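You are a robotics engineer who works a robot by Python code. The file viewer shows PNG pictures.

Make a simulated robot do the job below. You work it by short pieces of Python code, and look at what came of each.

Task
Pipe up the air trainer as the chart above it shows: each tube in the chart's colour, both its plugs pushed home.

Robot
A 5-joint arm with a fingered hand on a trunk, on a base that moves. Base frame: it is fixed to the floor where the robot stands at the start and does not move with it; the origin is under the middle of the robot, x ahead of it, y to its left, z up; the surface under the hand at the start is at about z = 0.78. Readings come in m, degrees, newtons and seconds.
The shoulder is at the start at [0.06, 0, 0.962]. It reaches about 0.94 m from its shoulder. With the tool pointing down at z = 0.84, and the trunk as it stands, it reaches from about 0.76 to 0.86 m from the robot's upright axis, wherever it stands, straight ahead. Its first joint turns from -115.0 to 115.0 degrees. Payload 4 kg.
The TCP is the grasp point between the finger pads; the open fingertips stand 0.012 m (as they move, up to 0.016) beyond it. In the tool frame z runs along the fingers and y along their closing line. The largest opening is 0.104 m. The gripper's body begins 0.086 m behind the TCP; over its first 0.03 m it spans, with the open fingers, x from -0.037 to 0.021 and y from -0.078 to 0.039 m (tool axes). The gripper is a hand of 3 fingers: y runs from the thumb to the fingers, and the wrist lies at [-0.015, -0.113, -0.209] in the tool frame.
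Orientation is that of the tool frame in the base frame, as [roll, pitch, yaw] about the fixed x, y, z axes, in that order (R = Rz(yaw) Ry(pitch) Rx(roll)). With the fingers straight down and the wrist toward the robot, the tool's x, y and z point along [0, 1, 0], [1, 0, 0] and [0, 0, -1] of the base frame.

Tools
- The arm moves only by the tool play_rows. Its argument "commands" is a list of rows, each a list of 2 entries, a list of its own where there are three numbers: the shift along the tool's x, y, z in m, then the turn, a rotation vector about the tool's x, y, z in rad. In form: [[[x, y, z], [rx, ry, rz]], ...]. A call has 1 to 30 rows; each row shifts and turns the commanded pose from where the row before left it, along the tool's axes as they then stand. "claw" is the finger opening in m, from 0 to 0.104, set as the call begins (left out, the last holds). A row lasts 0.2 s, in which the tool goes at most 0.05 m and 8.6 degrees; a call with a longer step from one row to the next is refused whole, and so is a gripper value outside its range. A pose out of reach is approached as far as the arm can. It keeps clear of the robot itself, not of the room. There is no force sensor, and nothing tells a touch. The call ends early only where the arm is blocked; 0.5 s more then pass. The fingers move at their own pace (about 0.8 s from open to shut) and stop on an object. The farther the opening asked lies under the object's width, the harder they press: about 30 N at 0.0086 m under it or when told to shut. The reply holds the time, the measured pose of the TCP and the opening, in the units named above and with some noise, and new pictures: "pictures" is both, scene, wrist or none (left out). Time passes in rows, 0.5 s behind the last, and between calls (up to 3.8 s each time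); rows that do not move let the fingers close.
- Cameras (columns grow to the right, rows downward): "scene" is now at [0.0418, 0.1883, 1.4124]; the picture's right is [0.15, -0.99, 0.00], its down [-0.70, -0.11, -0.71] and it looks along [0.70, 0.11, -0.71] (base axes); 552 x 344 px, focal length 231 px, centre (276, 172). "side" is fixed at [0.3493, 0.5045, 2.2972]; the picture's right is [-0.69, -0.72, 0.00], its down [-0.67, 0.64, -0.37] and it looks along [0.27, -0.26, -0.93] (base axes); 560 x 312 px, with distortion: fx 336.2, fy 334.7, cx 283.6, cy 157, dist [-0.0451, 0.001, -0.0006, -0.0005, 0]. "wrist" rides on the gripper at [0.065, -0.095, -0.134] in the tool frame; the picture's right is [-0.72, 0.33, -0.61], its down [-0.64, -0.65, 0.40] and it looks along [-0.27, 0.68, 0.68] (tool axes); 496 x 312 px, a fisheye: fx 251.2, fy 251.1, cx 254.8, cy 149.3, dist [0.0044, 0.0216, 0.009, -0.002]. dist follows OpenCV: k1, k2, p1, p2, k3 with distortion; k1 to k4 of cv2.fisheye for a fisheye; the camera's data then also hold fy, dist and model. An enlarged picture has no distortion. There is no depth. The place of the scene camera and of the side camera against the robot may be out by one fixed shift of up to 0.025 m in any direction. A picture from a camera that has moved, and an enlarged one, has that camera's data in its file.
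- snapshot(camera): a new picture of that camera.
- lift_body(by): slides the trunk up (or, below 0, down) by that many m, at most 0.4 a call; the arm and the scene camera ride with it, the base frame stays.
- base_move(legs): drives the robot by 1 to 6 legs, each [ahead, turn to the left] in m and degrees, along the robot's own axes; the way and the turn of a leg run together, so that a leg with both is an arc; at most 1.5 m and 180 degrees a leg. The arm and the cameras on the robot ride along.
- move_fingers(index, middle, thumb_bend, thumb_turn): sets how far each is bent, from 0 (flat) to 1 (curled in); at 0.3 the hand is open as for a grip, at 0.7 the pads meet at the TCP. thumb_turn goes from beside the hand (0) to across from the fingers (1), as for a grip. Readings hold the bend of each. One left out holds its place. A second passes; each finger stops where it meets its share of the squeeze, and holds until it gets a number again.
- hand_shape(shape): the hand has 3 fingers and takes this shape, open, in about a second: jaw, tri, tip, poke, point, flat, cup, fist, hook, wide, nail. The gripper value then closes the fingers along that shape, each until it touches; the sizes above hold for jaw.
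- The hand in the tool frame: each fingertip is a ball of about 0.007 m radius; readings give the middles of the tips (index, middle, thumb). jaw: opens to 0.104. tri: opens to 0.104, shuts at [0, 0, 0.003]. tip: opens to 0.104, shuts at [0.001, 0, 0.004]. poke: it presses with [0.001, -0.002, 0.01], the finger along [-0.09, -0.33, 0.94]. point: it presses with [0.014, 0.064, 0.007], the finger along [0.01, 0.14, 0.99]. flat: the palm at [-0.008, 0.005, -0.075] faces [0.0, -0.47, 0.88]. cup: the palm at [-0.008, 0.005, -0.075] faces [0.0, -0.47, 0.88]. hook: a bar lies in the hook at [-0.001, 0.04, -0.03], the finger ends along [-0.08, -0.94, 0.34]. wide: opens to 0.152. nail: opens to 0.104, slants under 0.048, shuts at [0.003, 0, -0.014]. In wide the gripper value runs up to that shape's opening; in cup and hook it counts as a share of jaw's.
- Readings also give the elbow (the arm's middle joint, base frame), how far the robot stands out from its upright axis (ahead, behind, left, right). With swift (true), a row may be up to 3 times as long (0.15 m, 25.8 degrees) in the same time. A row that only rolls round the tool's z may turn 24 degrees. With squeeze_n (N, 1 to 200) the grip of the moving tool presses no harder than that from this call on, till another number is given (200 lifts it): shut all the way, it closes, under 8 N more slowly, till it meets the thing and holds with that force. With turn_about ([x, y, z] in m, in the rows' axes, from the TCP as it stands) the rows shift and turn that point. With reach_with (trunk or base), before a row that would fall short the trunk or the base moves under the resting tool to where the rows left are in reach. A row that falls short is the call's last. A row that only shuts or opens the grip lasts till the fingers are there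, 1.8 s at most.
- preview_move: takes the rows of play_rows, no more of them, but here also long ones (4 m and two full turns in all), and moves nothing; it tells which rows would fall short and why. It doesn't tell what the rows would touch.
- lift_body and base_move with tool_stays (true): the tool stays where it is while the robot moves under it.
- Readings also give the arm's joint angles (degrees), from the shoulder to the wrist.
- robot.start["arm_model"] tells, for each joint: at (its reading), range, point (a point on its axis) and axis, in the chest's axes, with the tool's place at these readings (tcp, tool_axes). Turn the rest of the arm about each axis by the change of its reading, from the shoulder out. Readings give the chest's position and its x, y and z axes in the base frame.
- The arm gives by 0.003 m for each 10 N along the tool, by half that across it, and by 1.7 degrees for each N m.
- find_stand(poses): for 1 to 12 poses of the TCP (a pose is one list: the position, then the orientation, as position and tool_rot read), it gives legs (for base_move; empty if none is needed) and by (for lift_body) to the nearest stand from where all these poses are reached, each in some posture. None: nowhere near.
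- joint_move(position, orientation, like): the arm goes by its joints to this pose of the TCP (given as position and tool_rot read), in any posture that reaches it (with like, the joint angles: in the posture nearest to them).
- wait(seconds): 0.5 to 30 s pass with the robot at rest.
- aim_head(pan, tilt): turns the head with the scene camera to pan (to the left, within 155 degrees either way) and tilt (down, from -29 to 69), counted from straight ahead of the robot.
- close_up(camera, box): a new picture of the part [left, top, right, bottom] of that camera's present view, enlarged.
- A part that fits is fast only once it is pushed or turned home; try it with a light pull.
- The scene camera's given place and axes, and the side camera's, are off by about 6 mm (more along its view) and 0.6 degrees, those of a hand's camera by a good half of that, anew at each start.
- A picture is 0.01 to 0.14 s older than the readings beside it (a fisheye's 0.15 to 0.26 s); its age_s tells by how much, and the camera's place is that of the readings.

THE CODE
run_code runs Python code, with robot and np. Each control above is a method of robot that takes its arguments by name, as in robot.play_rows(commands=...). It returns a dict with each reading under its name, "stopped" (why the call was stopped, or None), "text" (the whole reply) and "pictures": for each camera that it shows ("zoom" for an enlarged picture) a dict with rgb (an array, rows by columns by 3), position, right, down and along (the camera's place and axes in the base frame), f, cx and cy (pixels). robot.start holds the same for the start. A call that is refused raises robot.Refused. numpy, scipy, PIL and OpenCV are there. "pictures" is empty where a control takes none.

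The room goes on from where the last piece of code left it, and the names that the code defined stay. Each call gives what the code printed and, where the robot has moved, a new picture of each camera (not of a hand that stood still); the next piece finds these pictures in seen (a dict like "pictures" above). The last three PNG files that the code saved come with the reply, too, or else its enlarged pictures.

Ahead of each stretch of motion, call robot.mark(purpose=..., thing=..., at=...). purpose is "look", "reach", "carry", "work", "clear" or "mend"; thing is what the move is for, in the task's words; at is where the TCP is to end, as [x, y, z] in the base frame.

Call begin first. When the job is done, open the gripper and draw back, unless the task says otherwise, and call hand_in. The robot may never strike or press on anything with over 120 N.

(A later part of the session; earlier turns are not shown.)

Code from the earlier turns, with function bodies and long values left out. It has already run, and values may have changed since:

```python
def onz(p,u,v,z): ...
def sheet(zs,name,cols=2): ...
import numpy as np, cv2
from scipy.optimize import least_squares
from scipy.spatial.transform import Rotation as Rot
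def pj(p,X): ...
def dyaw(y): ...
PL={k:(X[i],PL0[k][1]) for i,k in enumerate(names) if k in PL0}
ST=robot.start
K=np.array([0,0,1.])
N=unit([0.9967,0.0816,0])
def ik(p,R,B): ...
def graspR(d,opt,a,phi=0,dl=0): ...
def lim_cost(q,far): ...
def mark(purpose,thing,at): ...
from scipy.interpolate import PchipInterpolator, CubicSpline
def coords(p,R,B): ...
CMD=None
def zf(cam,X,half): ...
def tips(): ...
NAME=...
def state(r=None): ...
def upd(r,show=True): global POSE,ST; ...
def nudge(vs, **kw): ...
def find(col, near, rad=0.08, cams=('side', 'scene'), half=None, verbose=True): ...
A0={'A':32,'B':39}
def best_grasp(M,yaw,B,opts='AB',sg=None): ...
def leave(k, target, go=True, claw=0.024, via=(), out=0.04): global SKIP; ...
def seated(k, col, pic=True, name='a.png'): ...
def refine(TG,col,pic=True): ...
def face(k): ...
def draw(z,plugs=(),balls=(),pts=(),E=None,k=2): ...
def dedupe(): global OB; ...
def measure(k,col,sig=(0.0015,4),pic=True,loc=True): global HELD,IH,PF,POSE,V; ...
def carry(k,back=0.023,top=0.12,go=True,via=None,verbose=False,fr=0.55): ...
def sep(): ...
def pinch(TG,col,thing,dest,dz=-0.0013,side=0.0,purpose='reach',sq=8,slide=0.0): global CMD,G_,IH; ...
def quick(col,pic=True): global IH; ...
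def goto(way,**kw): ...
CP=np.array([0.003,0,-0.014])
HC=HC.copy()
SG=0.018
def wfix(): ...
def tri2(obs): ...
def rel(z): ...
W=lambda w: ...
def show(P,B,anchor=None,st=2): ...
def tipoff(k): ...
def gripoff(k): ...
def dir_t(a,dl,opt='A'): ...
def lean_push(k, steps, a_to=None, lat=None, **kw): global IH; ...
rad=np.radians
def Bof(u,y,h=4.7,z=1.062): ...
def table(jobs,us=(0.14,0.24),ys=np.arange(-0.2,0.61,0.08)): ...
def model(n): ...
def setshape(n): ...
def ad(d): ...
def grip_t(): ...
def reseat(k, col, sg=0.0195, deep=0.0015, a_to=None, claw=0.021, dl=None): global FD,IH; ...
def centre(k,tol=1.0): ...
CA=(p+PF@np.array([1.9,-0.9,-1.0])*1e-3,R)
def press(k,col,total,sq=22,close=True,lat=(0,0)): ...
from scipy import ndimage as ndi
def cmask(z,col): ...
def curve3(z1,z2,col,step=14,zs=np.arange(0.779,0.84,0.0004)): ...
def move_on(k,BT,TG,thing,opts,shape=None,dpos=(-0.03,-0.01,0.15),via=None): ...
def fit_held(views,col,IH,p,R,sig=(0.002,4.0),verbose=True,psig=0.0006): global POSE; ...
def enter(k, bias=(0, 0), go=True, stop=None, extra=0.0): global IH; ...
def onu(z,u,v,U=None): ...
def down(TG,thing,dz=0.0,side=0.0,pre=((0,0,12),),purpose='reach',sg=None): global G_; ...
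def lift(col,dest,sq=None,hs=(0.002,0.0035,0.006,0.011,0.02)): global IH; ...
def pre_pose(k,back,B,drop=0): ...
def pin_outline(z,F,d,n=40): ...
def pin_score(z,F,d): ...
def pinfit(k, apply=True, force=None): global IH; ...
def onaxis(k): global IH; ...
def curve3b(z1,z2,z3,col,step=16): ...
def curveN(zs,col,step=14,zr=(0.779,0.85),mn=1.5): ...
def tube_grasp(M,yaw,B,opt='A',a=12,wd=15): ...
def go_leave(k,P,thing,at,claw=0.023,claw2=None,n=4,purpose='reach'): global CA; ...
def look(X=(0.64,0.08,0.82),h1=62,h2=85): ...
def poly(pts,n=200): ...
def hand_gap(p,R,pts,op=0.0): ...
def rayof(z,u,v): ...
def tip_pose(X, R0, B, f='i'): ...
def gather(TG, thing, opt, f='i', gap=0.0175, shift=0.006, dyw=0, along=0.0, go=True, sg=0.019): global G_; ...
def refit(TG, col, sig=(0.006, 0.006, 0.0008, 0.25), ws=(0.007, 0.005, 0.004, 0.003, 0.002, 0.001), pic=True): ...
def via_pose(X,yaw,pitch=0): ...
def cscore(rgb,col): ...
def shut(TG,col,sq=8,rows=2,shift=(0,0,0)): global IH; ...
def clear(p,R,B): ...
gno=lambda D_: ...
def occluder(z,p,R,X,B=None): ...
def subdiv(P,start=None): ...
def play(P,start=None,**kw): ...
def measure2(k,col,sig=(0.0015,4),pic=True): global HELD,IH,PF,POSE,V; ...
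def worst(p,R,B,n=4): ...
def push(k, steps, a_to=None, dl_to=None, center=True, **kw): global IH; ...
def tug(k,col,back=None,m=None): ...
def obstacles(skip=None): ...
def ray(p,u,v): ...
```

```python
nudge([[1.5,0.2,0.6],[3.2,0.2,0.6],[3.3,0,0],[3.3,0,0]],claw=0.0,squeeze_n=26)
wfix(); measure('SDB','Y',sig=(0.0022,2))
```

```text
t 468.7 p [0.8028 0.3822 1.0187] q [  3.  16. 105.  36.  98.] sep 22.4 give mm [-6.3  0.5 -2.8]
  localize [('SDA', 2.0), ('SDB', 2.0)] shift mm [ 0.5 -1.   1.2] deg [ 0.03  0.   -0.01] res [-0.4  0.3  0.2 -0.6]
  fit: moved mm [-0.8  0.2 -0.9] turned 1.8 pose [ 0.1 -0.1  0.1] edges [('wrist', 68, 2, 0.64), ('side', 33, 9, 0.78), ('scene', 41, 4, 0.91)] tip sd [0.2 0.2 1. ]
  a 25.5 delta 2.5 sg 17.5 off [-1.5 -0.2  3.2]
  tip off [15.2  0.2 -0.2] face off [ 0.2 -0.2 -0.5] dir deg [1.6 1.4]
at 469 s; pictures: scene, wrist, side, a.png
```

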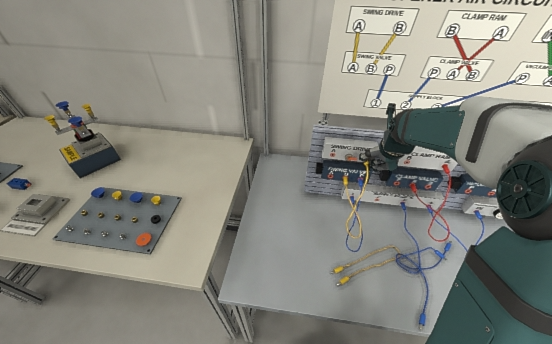

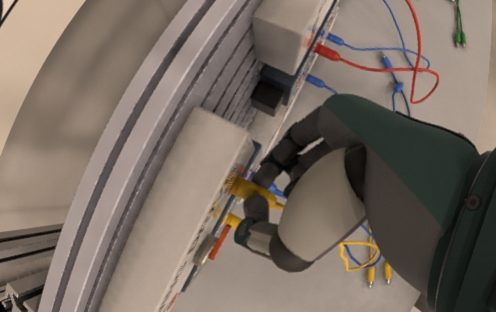

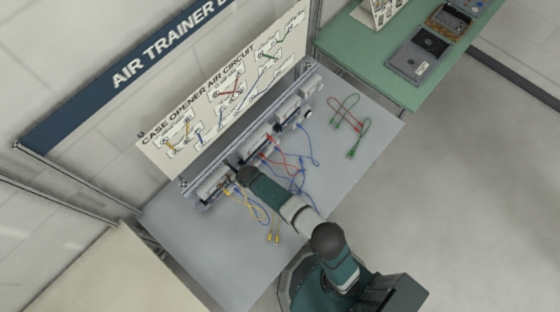

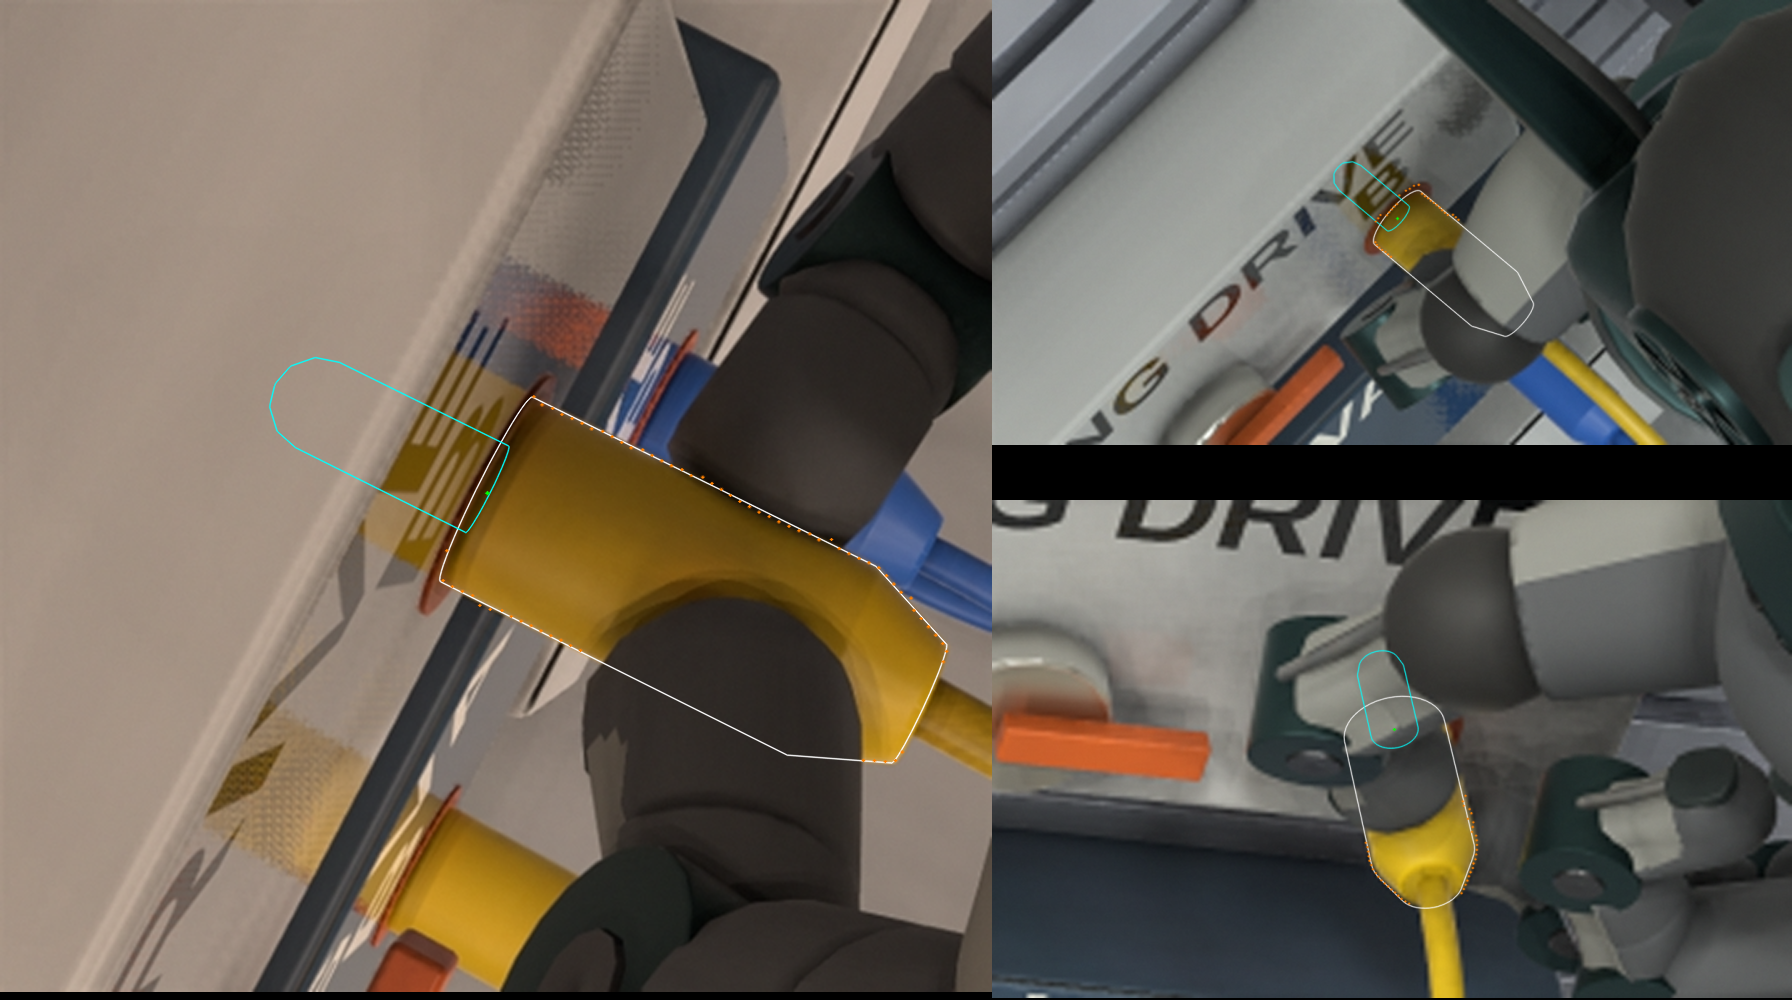

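```python
tug('SDB','Y',back=12,m=measure)
X=np.array([.64,.37,.86]); ZZ=[zf('side',X,70),zf('scene',X,90)]
sheet([draw(z,k=2) for z in ZZ],'a.png',1)
```

```text
t 469.7 p [0.8008 0.3826 1.0202] q [  3.  15. 107.  35.  98.] sep 20.5 give mm [ 3.7  1.2 -1.1]
  localize [('SDA', 2.0), ('SDB', 2.0), ('CRB', 2.0)] shift mm [ 0.1 -0.9  0.1] deg [-0.03 -0.   -0.03] res [-0.1 -0.3  0.1  0.2  0.1 -0.3]
  fit: moved mm [2.  0.2 0.8] turned 1.3 pose [-0.  -0.   0.1] edges [('wrist', 68, 3, 0.78), ('side', 30, 8, 0.89), ('scene', 39, 8, 0.55)] tip sd [0.3 0.2 0.9]
  a 24.7 delta 3.5 sg 18.1 off [-1.4  0.2  3. ]
  tip off [14.8  0.3  0.6] face off [-0.2  0.2  0.1] dir deg [0.5 1.8]
  holds SDB
at 470 s; pictures: scene, wrist, side, a.png
```

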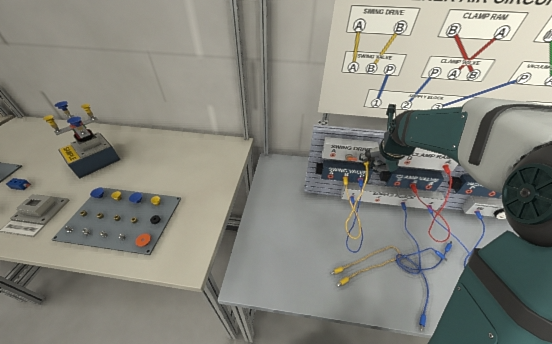

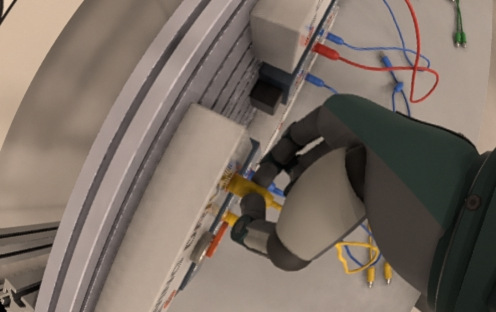

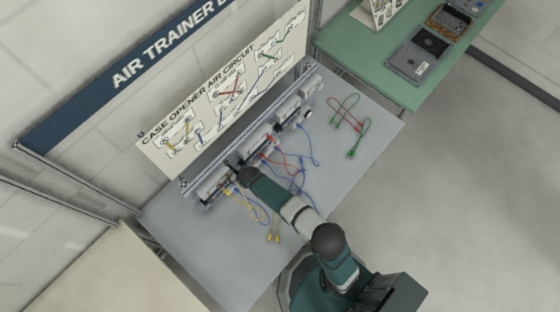

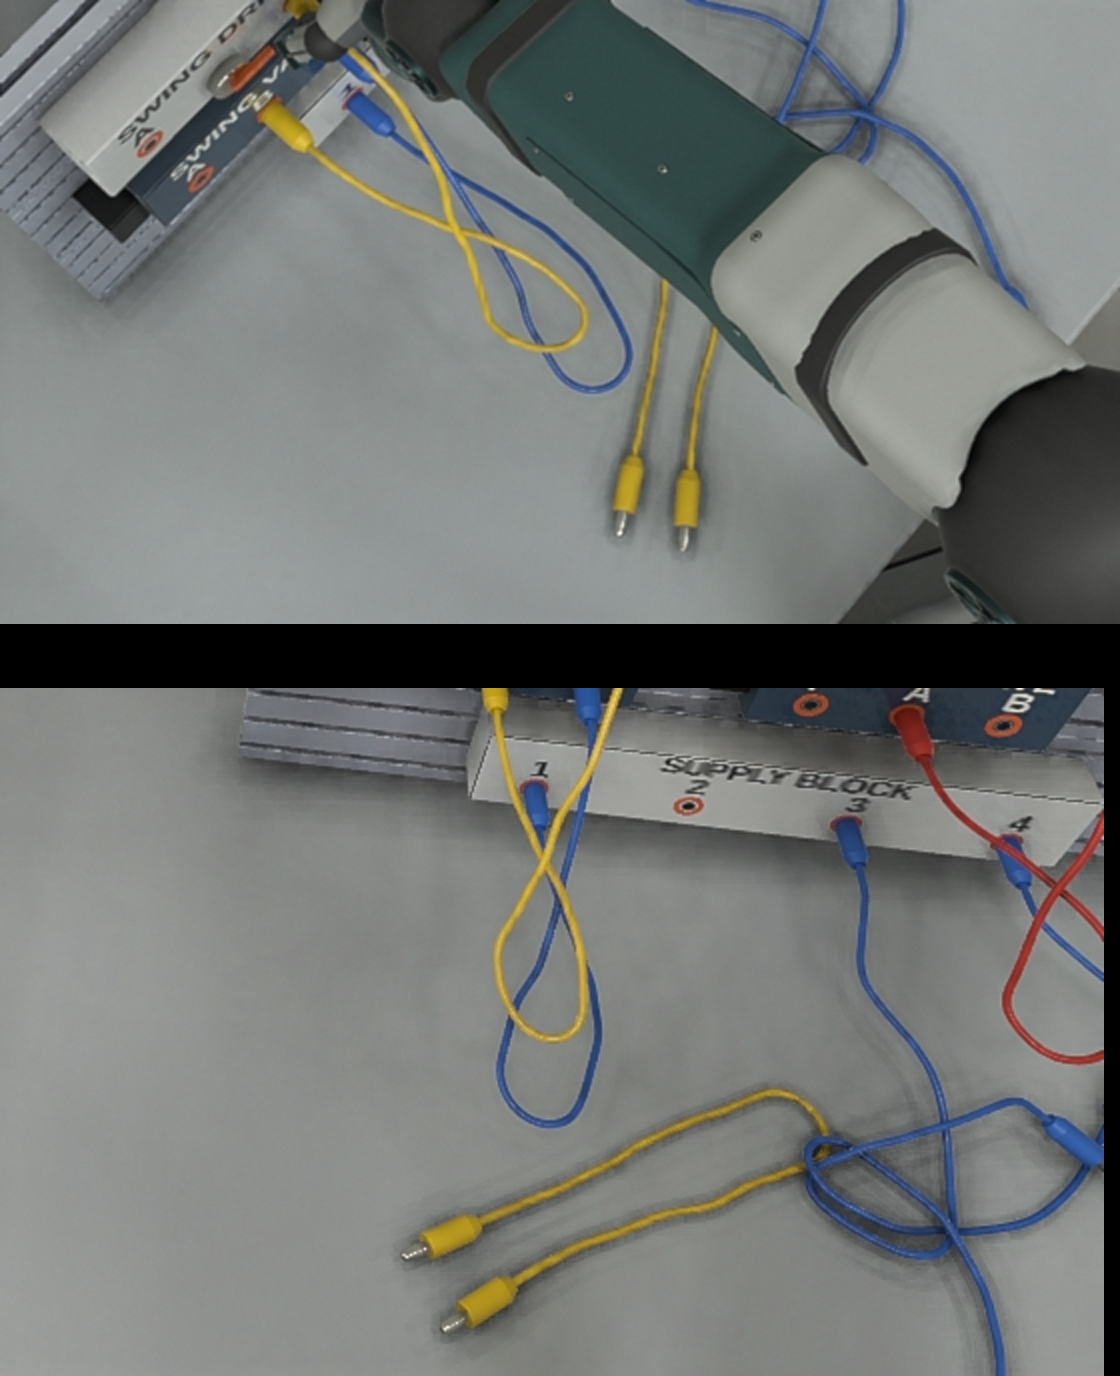

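```python
XY2=curveN(ZZ,'Y',step=7,zr=(0.85,1.04),mn=1.0); XY2=XY2[(XY2[:,1]>0.33)&(XY2[:,1]<0.45)&(XY2[:,0]>0.6)]; print(XY2.round(3))
XB=curveN(ZZ,'B',step=7,zr=(0.82,0.94),mn=1.0); XB=XB[(XB[:,1]>0.32)&(XB[:,1]<0.42)&(XB[:,0]>0.58)]; print(XB.round(3))
B=state()[3]; M0,y0=PL['Y1f']; piv=M0-dyaw(y0)*0.15
for dy in (0,8,15):
    y=y0+rad(dy); M=piv+dyaw(y)*0.15; g=best_grasp(M,y,B,'A',0.019); print(dy,M.round(3),round(g[0],1),g[2].round(1),np.degrees(g[5]).round(0),hand_gap(g[3],g[4],XY2),hand_gap(g[3],g[4],XB),(g[3]+g[4]@HC[[13,14,15,16]].T.T.T.T.T if False else (g[3]+HC[[13,14,15,16]]@g[4].T).round(3).tolist()))
```

```text
[[0.817 0.417 0.916]
 [0.805 0.416 0.929]
 [0.794 0.416 0.937]
 [0.785 0.416 0.942]
 [0.705 0.387 0.917]
 [0.696 0.386 0.919]]
[[0.799 0.37  0.94 ]
 [0.812 0.373 0.84 ]
 [0.803 0.371 0.843]
 [0.793 0.37  0.845]
 [0.727 0.367 0.896]]
0 [0.53  0.384 0.788] 0.0 [33.9  0.1  0.7] [ -2.  45. 112.  71. 132.] (np.float64(-0.0010205498141331367), 15) (np.float64(0.030696789630614077), 16) [[0.614, 0.381, 0.9], [0.645, 0.385, 0.929], [0.68, 0.389, 0.96], [0.696, 0.355, 0.857]]
8 [0.516 0.369 0.788] 1.6 [37.1 -0.6 -7.9] [  1.  45. 114.  70. 128.] (np.float64(0.004577705287744366), 15) (np.float64(0.037396373160389865), 15) [[0.604, 0.36, 0.898], [0.635, 0.362, 0.926], [0.671, 0.364, 0.956], [0.683, 0.336, 0.85]]
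15 [0.505 0.354 0.788] 6.5 [ 39.7  -1.3 -16.3] [  4.  45. 116.  70. 125.] (np.float64(0.02079415628474418), 15) (np.float64(0.04431739056416749), 15) [[0.595, 0.339, 0.896], [0.627, 0.339, 0.923], [0.664, 0.339, 0.952], [0.673, 0.315, 0.845]]
at 470 s; pictures: none, as the robot has not moved
```

```python
X=np.array([.69,.38,.89]); Z2=[zf('side',X,30),zf('scene',X,44)]
def trace(zs,col,zr,box,step=9):
    Ds=[ndi.gaussian_filter(ndi.distance_transform_edt(cmask(z,col)),1.0) for z in zs]; d1=Ds[0]
    rid=((d1>=np.roll(d1,1,0))&(d1>=np.roll(d1,-1,0))|(d1>=np.roll(d1,1,1))&(d1>=np.roll(d1,-1,1)))&(d1>1.0)
    pts=np.argwhere(rid); pts=pts[np.argsort(-d1[rid])]; keep=[]; out=[]
    for q in pts:
        if all(np.hypot(*(q-k_))>step for k_ in keep): keep.append(q)
    for v,u in keep:
        A,Bq=onz(zs[0],u+.5,v+.5,zr[0]),onz(zs[0],u+.5,v+.5,zr[1]); X=A+(Bq-A)*np.linspace(0,1,200)[:,None]
        s=ndi.map_coordinates(Ds[1],(pj(zs[1],X)[:,::-1]-.5).T,order=1)
        for i in range(1,199):
            if s[i]>1.0 and s[i]>=s[i-1] and s[i]>s[i+1] and all(box[j][0]<X[i][j]<box[j][1] for j in(0,1)): out.append(X[i])
    return np.array(out)
import matplotlib; matplotlib.use('Agg')
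TY=trace(Z2,'Y',(0.84,1.05),((.58,.82),(.33,.45))); TB=trace(Z2,'B',(0.80,0.96),((.58,.82),(.32,.42)))
import matplotlib.pyplot as plt
fig,ax=plt.subplots(1,2,figsize=(14,6))
for T_,c_ in((TY,'y'),(TB,'b')): ax[0].plot(T_[:,0],T_[:,1],c_+'.'); ax[1].plot(T_[:,0],T_[:,2],c_+'.')
for a_ in ax: a_.grid(); a_.set_aspect('equal')
fig.savefig('a.png',dpi=80); sheet([draw(z) for z in Z2],'b.png',2)
```

```text
Traceback (most recent call last):
  File "code261", line 14, in <module>
    import matplotlib; matplotlib.use('Agg')
    ^^^^^^^^^^^^^^^^^
ModuleNotFoundError: No module named 'matplotlib'
at 470 s; pictures: 2740_zoom.png, 2741_zoom.png
```

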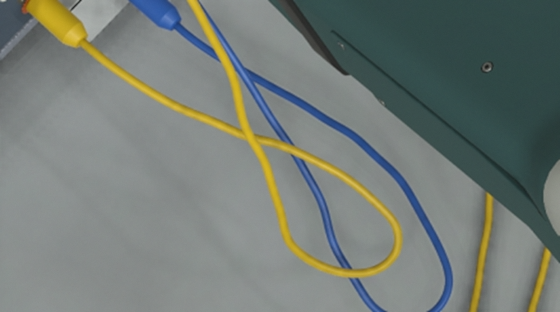

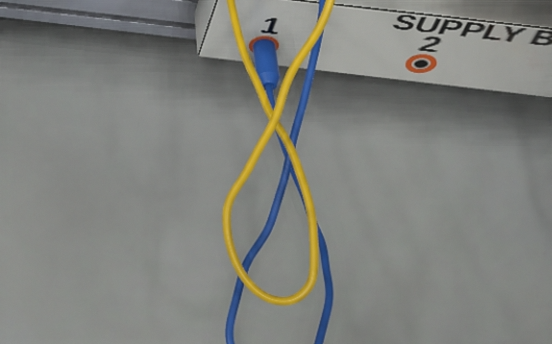

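```python
print(tri2([(Z2[0],383,267),(Z2[1],285,301)]),tri2([(Z2[0],290,243),(Z2[1],228,210)]),tri2([(ZZ[0],606/2,387/2),(ZZ[1],552/2,(1125-688)/2)]),tri2([(Z2[0],401,180),(Z2[1],329,290)]),sep='\n') if False else None
for o in ([(Z2[0],383,267),(Z2[1],285,301)],[(Z2[0],290,243),(Z2[1],228,210)],[(ZZ[0],303,193.5),(ZZ[1],276,218.5)],[(Z2[0],401,180),(Z2[1],329,290)],[(Z2[0],398,235),(Z2[1],314,280)]): print(tri2(o))
print(np.round(TY[np.argsort(TY[:,0])][::2],3).tolist()); print(np.round(TB[np.argsort(TB[:,0])][::2],3).tolist())
```

```text
(array([0.6188, 0.3784, 0.889 ]), [array([ 6. , -2.6]), array([-6.2, -3.1])])
(array([0.6556, 0.4048, 0.8987]), [array([ 1.1, -0.6]), array([-1.1, -0.5])])
(array([0.5929, 0.3752, 0.8575]), [array([ 5.4, -2.1]), array([-6.1, -3.5])])
(array([0.6512, 0.3442, 0.8537]), [array([-1.2,  0.5]), array([1.2, 0.6])])
(array([0.6228, 0.3669, 0.9037]), [array([ 1.7, -0.7]), array([-1.8, -0.9])])
Traceback (most recent call last):
  File "code262", line 3, in <module>
    print(np.round(TY[np.argsort(TY[:,0])][::2],3).tolist()); print(np.round(TB[np.argsort(TB[:,0])][::2],3).tolist())
                   ^^
NameError: name 'TY' is not defined
at 470 s; pictures: none, as the robot has not moved
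```

```python
def dense(pts,ds=0.006):
    pts=np.array(pts,float); t=np.r_[0,np.cumsum(np.linalg.norm(np.diff(pts,axis=0),axis=1))]; return PchipInterpolator(t,pts)(np.arange(0,t[-1],ds))
XY2=dense([(0.781,0.417,0.934),(0.73,0.40,0.922),(0.70,0.385,0.915),(0.66,0.367,0.908),(0.625,0.366,0.90),(0.617,0.382,0.893),(0.632,0.40,0.895),(0.656,0.405,0.90),(0.70,0.392,0.955),(0.745,0.378,1.0),(0.784,0.377,1.029)])
XB1=dense([(0.785,0.372,0.838),(0.723,0.353,0.835),(0.69,0.345,0.843),(0.651,0.344,0.852),(0.619,0.349,0.852),(0.594,0.372,0.857),(0.603,0.39,0.858),(0.619,0.392,0.86),(0.67,0.38,0.875),(0.724,0.367,0.90),(0.785,0.366,0.934)])
XL=np.vstack([XY2,XB1]); PHI=0.0
def best_grasp(M,yaw,B,opts='AB',sg=None):
    d=dyaw(yaw); out=[]; sg=sg or SG
    for opt in opts:
        a0=A0[opt]
        def mk(x): R=graspR(d,opt,*np.radians(x)); return M-d*(sg-0.015)-R@CP,R
        def f(x):
            q,e,far=ik(*mk(x),B); da=x[0]-a0
            return [np.degrees(e)*20,da/(6 if da>0 else (4 if opt=='A' else 2)),(x[1]-PHI)/(3 if PHI==0 else 1),x[2]/7]
        s=least_squares(f,[a0,PHI,0],max_nfev=15); p,R=mk(s.x); q,e,far=ik(p,R,B); c=clear(p,R,B)
        out.append((2*s.cost+lim_cost(q,far)+max(0,0.03-c[1])*500,opt,s.x,p,R,q))
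    return min(out,key=lambda o:o[0])
piv=M0-dyaw(y0)*0.19
for dy in (6,9,12):
  for PHI,a_ in ((0,34),(4,32),(-4,32),(-7,30)):
    A0['A']=a_; y=y0+rad(dy); M=piv+dyaw(y)*0.19; g=best_grasp(M,y,B,'A',0.019); T=g[3]+HC[[0,1,2]]@g[4].T
    print(dy,PHI,M[:2].round(3),g[2].round(1),'tips z',(T[:,2]*1000).round(1),'gaps',[(round(hand_gap(g[3],g[4],X_)[0]*1000),hand_gap(g[3],g[4],X_)[1]) for X_ in (XY2,XB1)],'cam',(g[3]+g[4]@HC[16]).round(3))
PHI=0; A0['A']=34
```

```text
6 0 [0.516 0.37 ] [36.5 -0.5 -6.2] tips z [787.4 788.2 793.1] gaps [(-17, 14), (-10, 16)] cam [0.683 0.336 0.852]
6 4 [0.516 0.37 ] [35.5  3.9 -8.4] tips z [788.9 786.7 795.7] gaps [(-24, 14), (-10, 16)] cam [0.685 0.334 0.846]
6 -4 [0.516 0.37 ] [34.3 -4.1 -5.6] tips z [786.2 789.3 791.1] gaps [(-8, 13), (-3, 16)] cam [0.678 0.337 0.863]
6 -7 [0.516 0.37 ] [32.3 -7.1 -5.2] tips z [785.2 790.3 789.5] gaps [(0, 13), (4, 16)] cam [0.674 0.337 0.872]
9 0 [0.51  0.362] [37.7 -0.8 -9.9] tips z [787.3 788.3 792.9] gaps [(-13, 14), (-2, 16)] cam [0.677 0.326 0.849]
9 4 [0.51  0.362] [ 36.9   3.9 -12.2] tips z [788.9 786.7 795.6] gaps [(-21, 14), (1, 16)] cam [0.679 0.323 0.843]
9 -4 [0.51  0.362] [35.7 -4.1 -9.4] tips z [786.2 789.3 791.1] gaps [(-5, 14), (0, 16)] cam [0.673 0.326 0.86 ]
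9 -7 [0.51  0.362] [33.7 -7.1 -8.8] tips z [785.2 790.3 789.4] gaps [(4, 14), (5, 16)] cam [0.668 0.326 0.869]
12 0 [0.504 0.354] [ 38.9  -1.1 -13.8] tips z [787.2 788.4 792.6] gaps [(-6, 14), (9, 16)] cam [0.671 0.314 0.847]
12 4 [0.504 0.354] [ 38.2   3.9 -16.1] tips z [788.9 786.7 795.5] gaps [(-13, 14), (5, 13)] cam [0.673 0.311 0.84 ]
12 -4 [0.504 0.354] [ 37.   -4.1 -13.3] tips z [786.2 789.4 791. ] gaps [(1, 14), (9, 16)] cam [0.667 0.315 0.857]
12 -7 [0.504 0.354] [ 35.   -7.2 -12.7] tips z [785.2 790.3 789.3] gaps [(9, 14), (12, 16)] cam [0.663 0.315 0.866]
at 470 s; pictures: none, as the robot has not moved
```

```python
def gaps(P,X): return [round(hand_gap(p_,R_,X)[0]*1000) for p_,R_ in P]
PHI=-2.5; A0['A']=33
p,R,q,B=state(); TG=PL['Y1f']; M,y=TG; d=dyaw(y); s=-np.cross(K,d)
G_=best_grasp(M-s*0.025,y+rad(7),B,'A',0.019); X0=M+d*(0.015-0.019)+s*0.0175+K*0.002; g0=tip_pose(X0,G_[4],B,'t'); cg=coords(*g0,B); print(G_[2],cg[:3],np.degrees(cg[3:]),np.degrees(coords(p,R,B)[3:]))
via=[np.r_[0.70,0.35,1.075,rad(166),rad(104)],np.r_[0.585,0.345,1.02,rad(200),rad(120)],np.r_[cg[0]+0.005,cg[1]-0.004,0.90,cg[3]-rad(4),cg[4]]]
P=leave('SDB',cg+[0,0,0.03,0,0],go=False,via=via,out=0.04); show(P,B,st=2); print(gaps(P,XL),gaps([g0],XL))
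```

```text
[35.8129 -2.5692 -7.0624] [0.5157 0.3694 0.7824] [227.6236 127.3509] [156.4324  97.9242]
rows 16 min table 0.035 panel 0.011 far 0.000 qmin [  2.  -2. 107.  35.  98.] qmax [  7.  39. 119.  83. 127.]
every row is in reach
[0.801 0.382 1.02 ] [  3.  15. 107.  35.  98.] [0.225 0.001] head 5 pitch 2 
[0.764 0.357 1.052] [  6.   7. 111.  39.  98.] [0.257 0.035] head 2 pitch 1 
[0.689 0.349 1.074] [  7.  -1. 114.  55. 105.] [0.279 0.094] head -5 pitch -10 
[0.636 0.346 1.058] [  7.  -1. 114.  69. 112.] [0.264 0.125] head -13 pitch -24 
[0.593 0.345 1.027] [  7.   4. 115.  78. 119.] [0.238 0.134] head -23 pitch -38 
[0.548 0.353 0.973] [  6.  12. 118.  83. 124.] [0.191 0.098] head -35 pitch -51 
[0.52  0.366 0.898] [  3.  25. 119.  80. 127.] [0.119 0.08 ] head -47 pitch -58 
[0.516 0.369 0.827] [  2.  37. 117.  74. 127.] [0.05  0.057] head -51 pitch -61 
[0.516 0.369 0.812] [  2.  39. 117.  72. 127.] [0.035 0.06 ] head -51 pitch -61 
[7, 16, 44, 73, 99, 115, 121, 125, 126, 120, 98, 74, 53, 31, 16, 6] [-10]
at 470 s; pictures: scene, wrist, side
```

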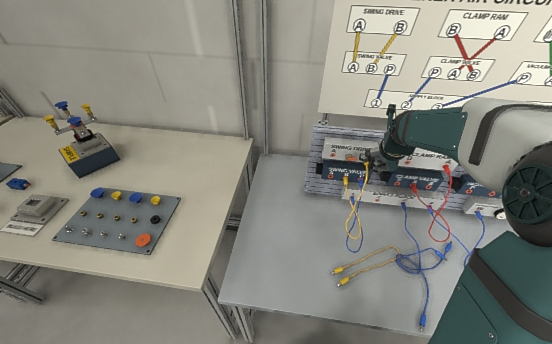

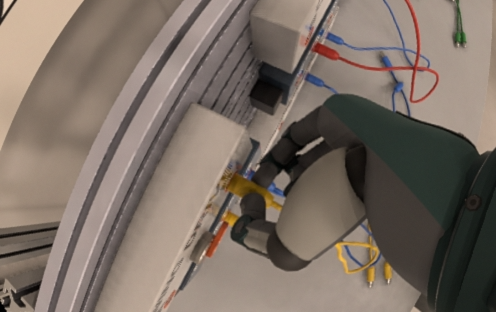

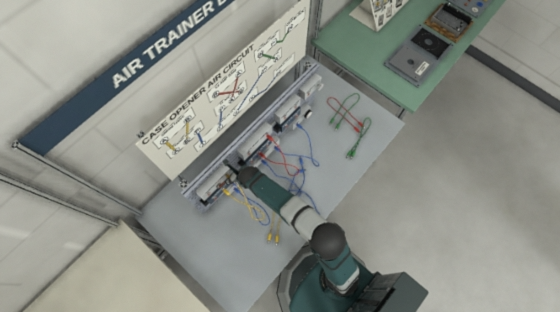

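```python
go_leave('SDB',P,'yellow tube, first plug',cg[:3],claw=0.023,claw2=0.06)
TG=refine(TG,'Y'); seated('SDB','Y',pic=False)
X=np.array([.62,.36,.85]); sheet([draw(zf('side',X,50)),draw(zf('scene',X,70))],'b.png',2)
```

```text
t 474.6 p [0.5139 0.3702 0.81  ] q [  2.  40. 116.  72. 128.] sep 75.6 give mm [-1.8  1.  -2.4]
  refine mm [ 1.7  1.3 -1.5] deg 1.2 edges 56 res 0.53
  seated SDB [('side', [-0.3, 0.9], 54), ('scene', [-0.3, 0.7], 49)]
at 475 s; pictures: scene, wrist, side, a.png
```

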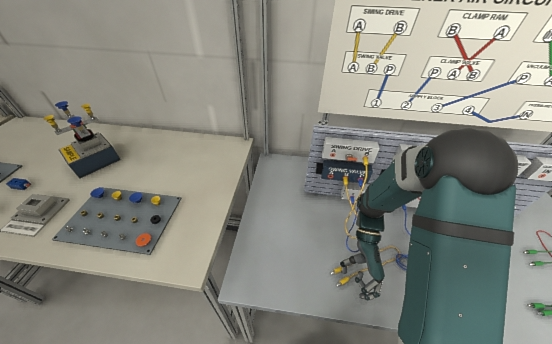

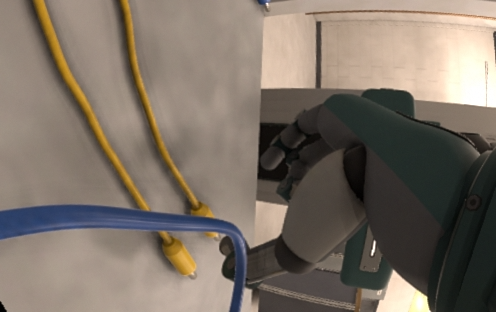

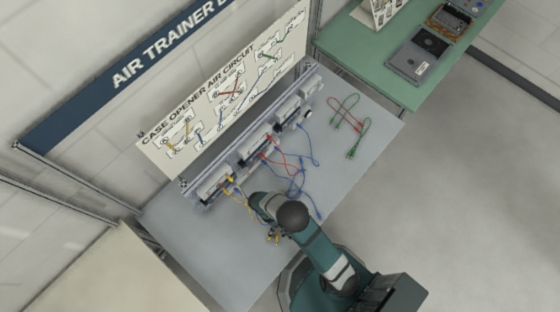

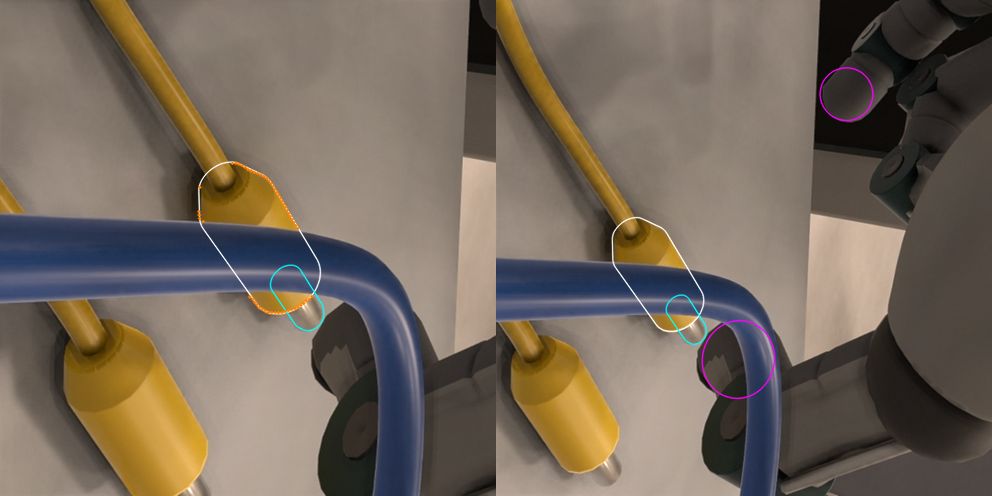

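```python
TG1=gather((TG[0]*[1,1,0]+[0,0,0.7875],TG[1]),'yellow tube, first plug','A',f='t',shift=0.017,dyw=7)
TG=refit(TG1,'Y')
print(TG[0],np.degrees(TG[1])); find('Y',TG[0],0.06)
```

```text
grasp A [36.1 -2.6 -7.9] other tip z 0.7838 X0 [0.5476 0.394  0.7895]
rows 6 min table -0.002 panel 0.056 far 0.000 qmin [  2.  40. 115.  67. 127.] qmax [  4.  44. 118.  72. 127.]
every row is in reach
  t 475.9 p [0.517  0.3704 0.7847] q [  2.  43. 115.  70. 127.] sep 75.2 give mm [-0.4 -0.3  2.8]
  t 476.8 p [0.5021 0.3623 0.7778] q [  4.  43. 118.  67. 127.] sep 42.5 give mm [ 0.3 -1.   2.9]
  refit mm [-4.8  5.1 -0.4] yaw 131.3 edges 70 res 0.44 tips in plug frame [[-8.3, 27.9, 0.5], [-8.8, -14.5, 3.4]]
[0.5098 0.3659 0.7871] 131.29838174248692
  found Y side [0.5053 0.36   0.788 ] yaw 132.2 good edges 73
  found Y scene [0.5052 0.36   0.788 ] yaw 132.9 good edges 68
at 477 s; pictures: scene, wrist, side, a.png
```

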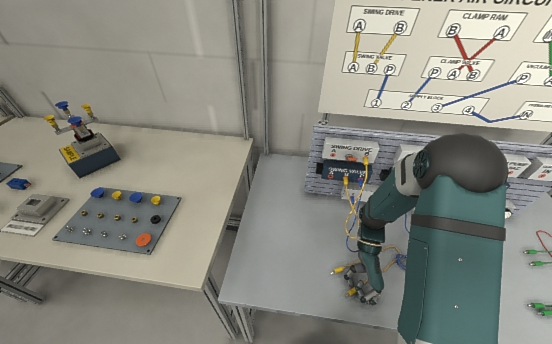

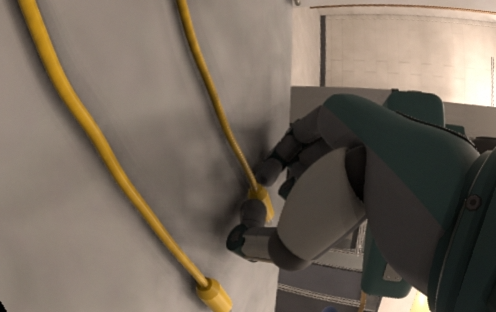

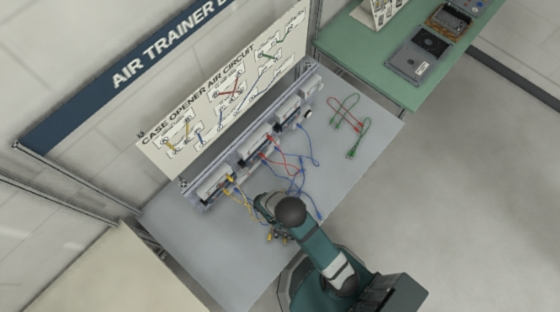

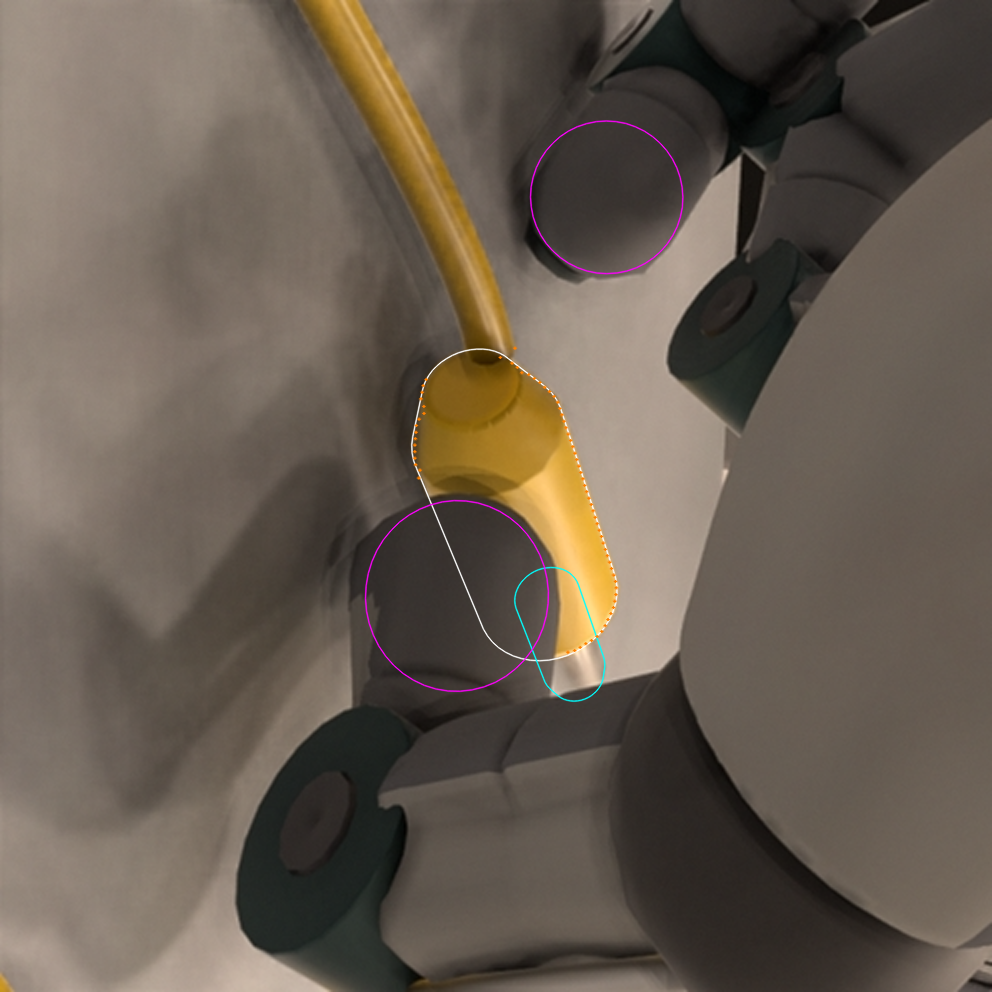

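```python
TG=refit((np.array([0.5065,0.3615,0.7875]),rad(132.4)),'Y',sig=(0.003,0.003,0.0008,0.05),ws=(0.004,0.003,0.002,0.001))
print(TG[0],sep(),ST['fingertips']); p,R,q,B=state()
g=best_grasp(TG[0]-K*0.0005,TG[1],B,'A',0.0185); print(g[2],((g[3]-p)*1000).round(1),np.degrees(Rot.from_matrix(R.T@g[4]).magnitude()),hand_gap(g[3],g[4],XL))
X=np.array([.62,.36,.85]); sheet([draw(zf('side',X,50)),draw(zf('scene',X,70))],'b.png',2)
```

```text
refit mm [-2.1  0.3  0.5] yaw 132.5 edges 71 res 0.37 tips in plug frame [[-8.3, 21.4, -0.3], [-9.7, -21.0, 2.6]]
[0.5044 0.3618 0.788 ] 42.50717586478781 [[0.0024, 0.019, -0.0152], [-0.009, -0.0038, -0.0483], [0.0018, -0.0235, -0.0157]]
[33.9848 -2.523  -2.3285] [-1.6  5.1 -0.2] 2.383491722890681 (np.float64(-0.0041526747043305594), 14)
at 477 s; pictures: a.png
```

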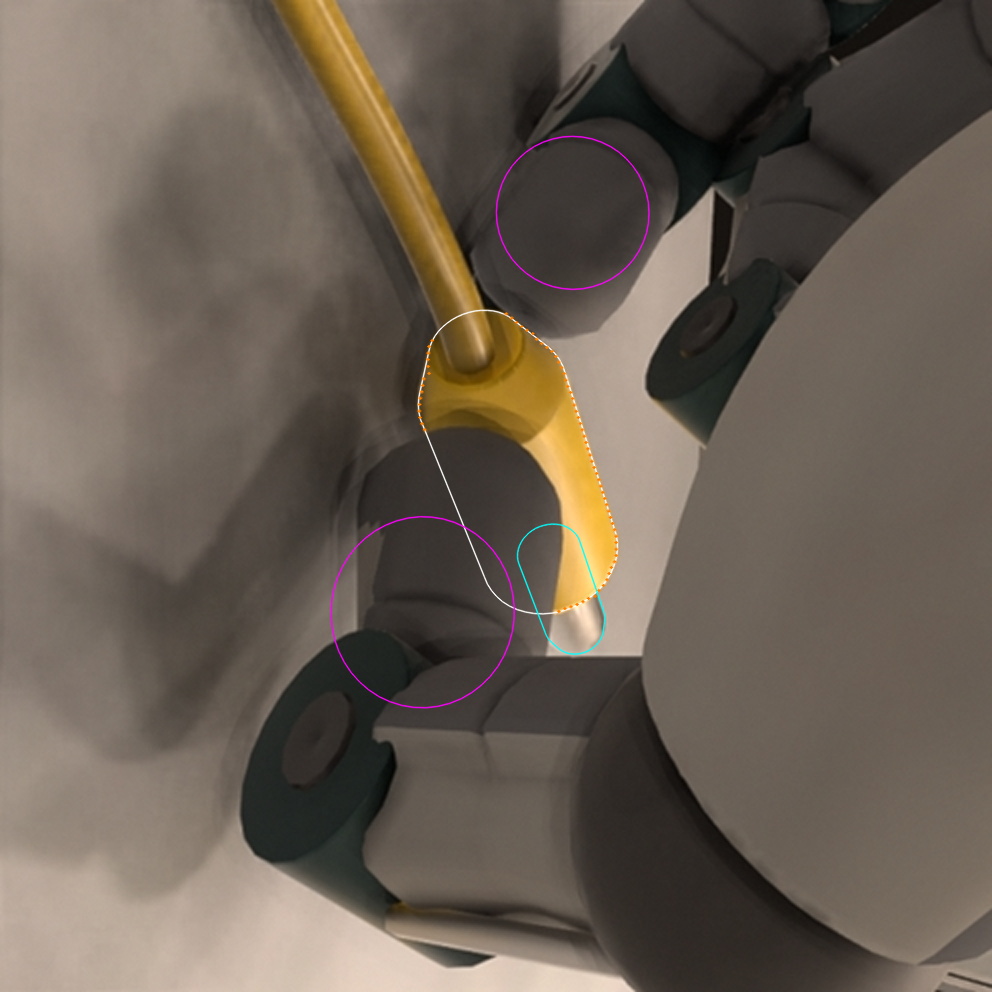

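```python
r=upd(robot.wait(seconds=0.5))
TG=refit(TG,'Y',sig=(0.003,0.003,0.0008,0.05),ws=(0.004,0.003,0.002,0.001))
print(TG[0],sep(),ST['fingertips']); p,R,q,B=state()
g=best_grasp(TG[0]-K*0.0005,TG[1],B,'A',0.0185); print(g[2],((g[3]-p)*1000).round(1),np.degrees(Rot.from_matrix(R.T@g[4]).magnitude()),hand_gap(g[3],g[4],XL),'give',(p-CA[0])*1000)
X=np.array([.62,.36,.85]); sheet([draw(zf('side',X,50)),draw(zf('scene',X,70))],'b.png',2)
```

```text
t 477.9 stop None p [0.5032 0.362  0.7778] w 0.0242 q [  3.6  43.3 117.5  67.  127. ] tips [0.0024, 0.019, -0.0152] [0.0023, -0.0201, -0.0155] bend [0.72, 0.93, 0.5, 1.0]
  refit mm [ 1.1 -0.9 -0.9] yaw 132.7 edges 75 res 0.50 tips in plug frame [[-7.8, 20.9, 0.7], [-9.5, -18.1, 2.9]]
[0.5055 0.3609 0.787 ] 39.10127875146796 [[0.0024, 0.019, -0.0152], [-0.0083, -0.0043, -0.0471], [0.0023, -0.0201, -0.0155]]
[34.1245 -2.5264 -2.6699] [-1.6  4.6 -1.2] 2.202106254208797 (np.float64(-0.00501551460262315), 14) give [ 1.4127 -1.2241  2.9694]
at 478 s; pictures: scene, wrist, side, a.png
```

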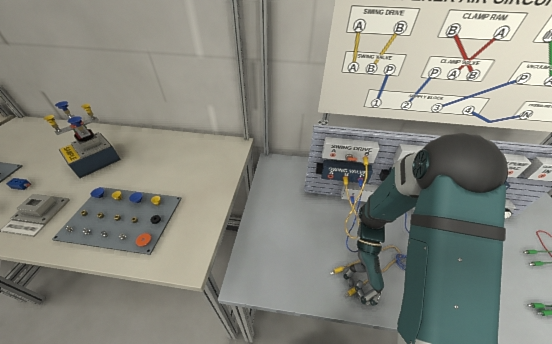

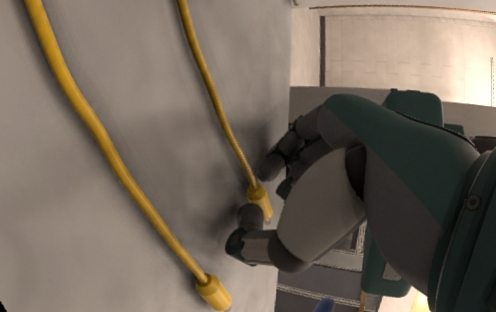

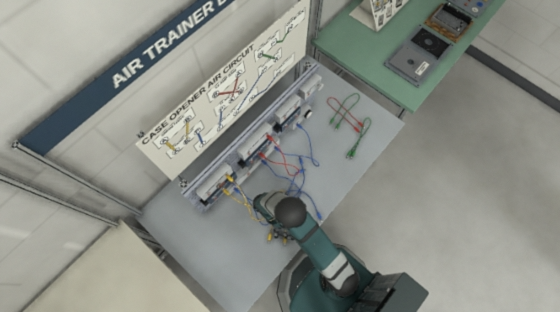

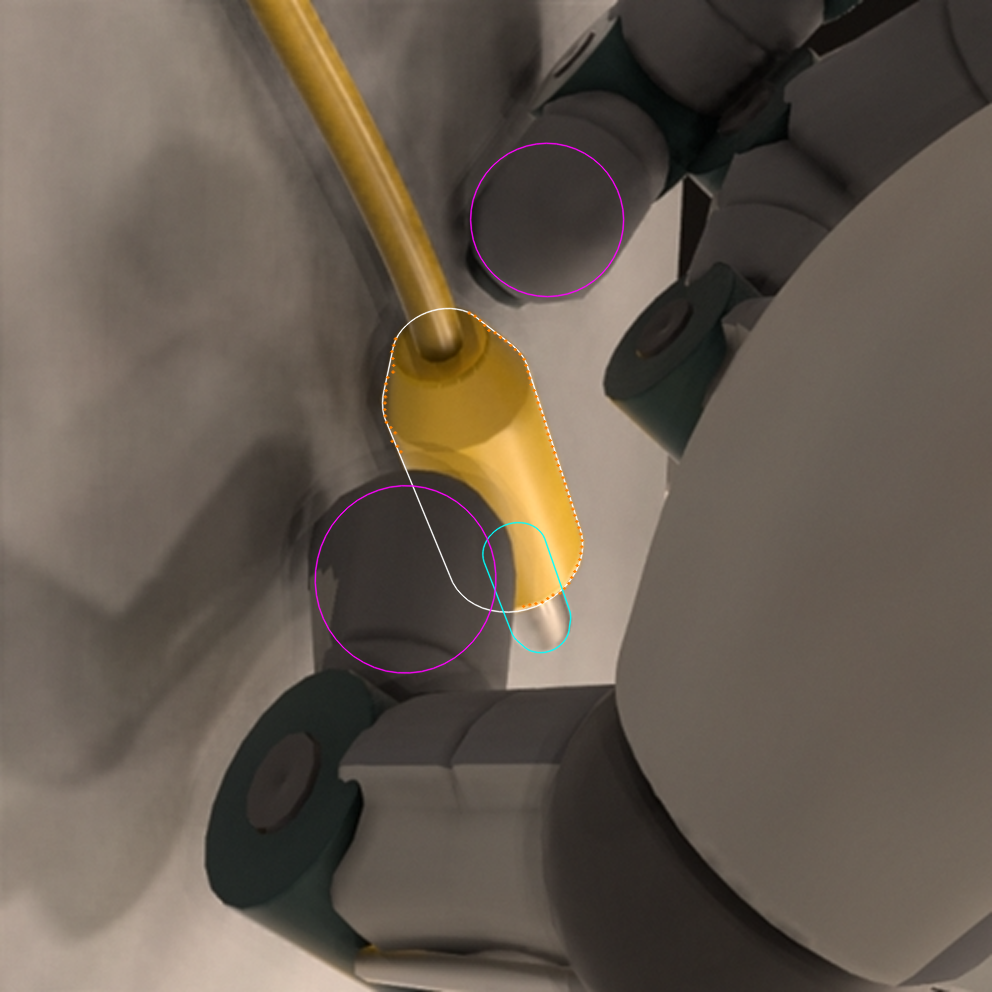

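```python
M,y=TG; d=dyaw(y); st=CMD; v=(d*5.3-np.cross(K,d)*1.0+K*1.5)*1e-3
mark('reach','yellow tube, first plug',st[0]+v); play([(st[0]+v,st[1])],start=st)
T=tips(); Fr=np.stack([d,np.cross(K,d),K],1); print(((T[[0,2]]-M)@Fr*1000).round(1).tolist())
shut(TG,'Y',sq=12)
if sep()>19: lift('Y','SVA',sq=16,hs=(0.002,0.004,0.007,0.012,0.02))
```

```text
t 478.6 p [0.5    0.3637 0.7797] q [  3.  43. 118.  67. 127.] sep 40.4 give mm [ 0.7 -4.1  3.3]
[[-3.4, 23.1, 0.6], [-5.9, -17.0, 4.7]]
  t 480.1 p [0.4988 0.364  0.7795] q [  3.  43. 118.  67. 127.] sep 24.2 give mm [-0.4 -3.7  3.2]
  sep 24.2 [[0.0036, 0.0062, -0.0132], [0.0016, -0.0179, -0.0149]]
  fit: moved mm [-0.5 -0.4  0.4] turned 0.6 pose [ 0.4 -1.2  0.7] edges [('wrist', 64, 6, 0.41), ('side', 53, 11, 0.59), ('scene', 51, 20, 0.69)] tip sd [0.2 0.2 0.6]
  a 35.4 delta 2.3 sg 19.2 off [ 1.5 -0.4  2.1]
  t 481.6 p [0.4983 0.3635 0.7972] q [  3.  40. 119.  69. 127.] sep 25.3 give mm [-0.9 -4.2  0.8]
  fit: moved mm [ 0.5  1.7 -1. ] turned 3.4 pose [ 0.2 -0.6 -0.3] edges [('wrist', 67, 5, 0.34), ('side', 44, 18, 0.78), ('scene', 51, 30, 0.22)] tip sd [0.2 0.2 0.6]
  a 33.9 delta -0.7 sg 18.7 off [ 0.9 -0.3  1.4]
at 482 s; pictures: scene, wrist, side, a.png, b.png
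```

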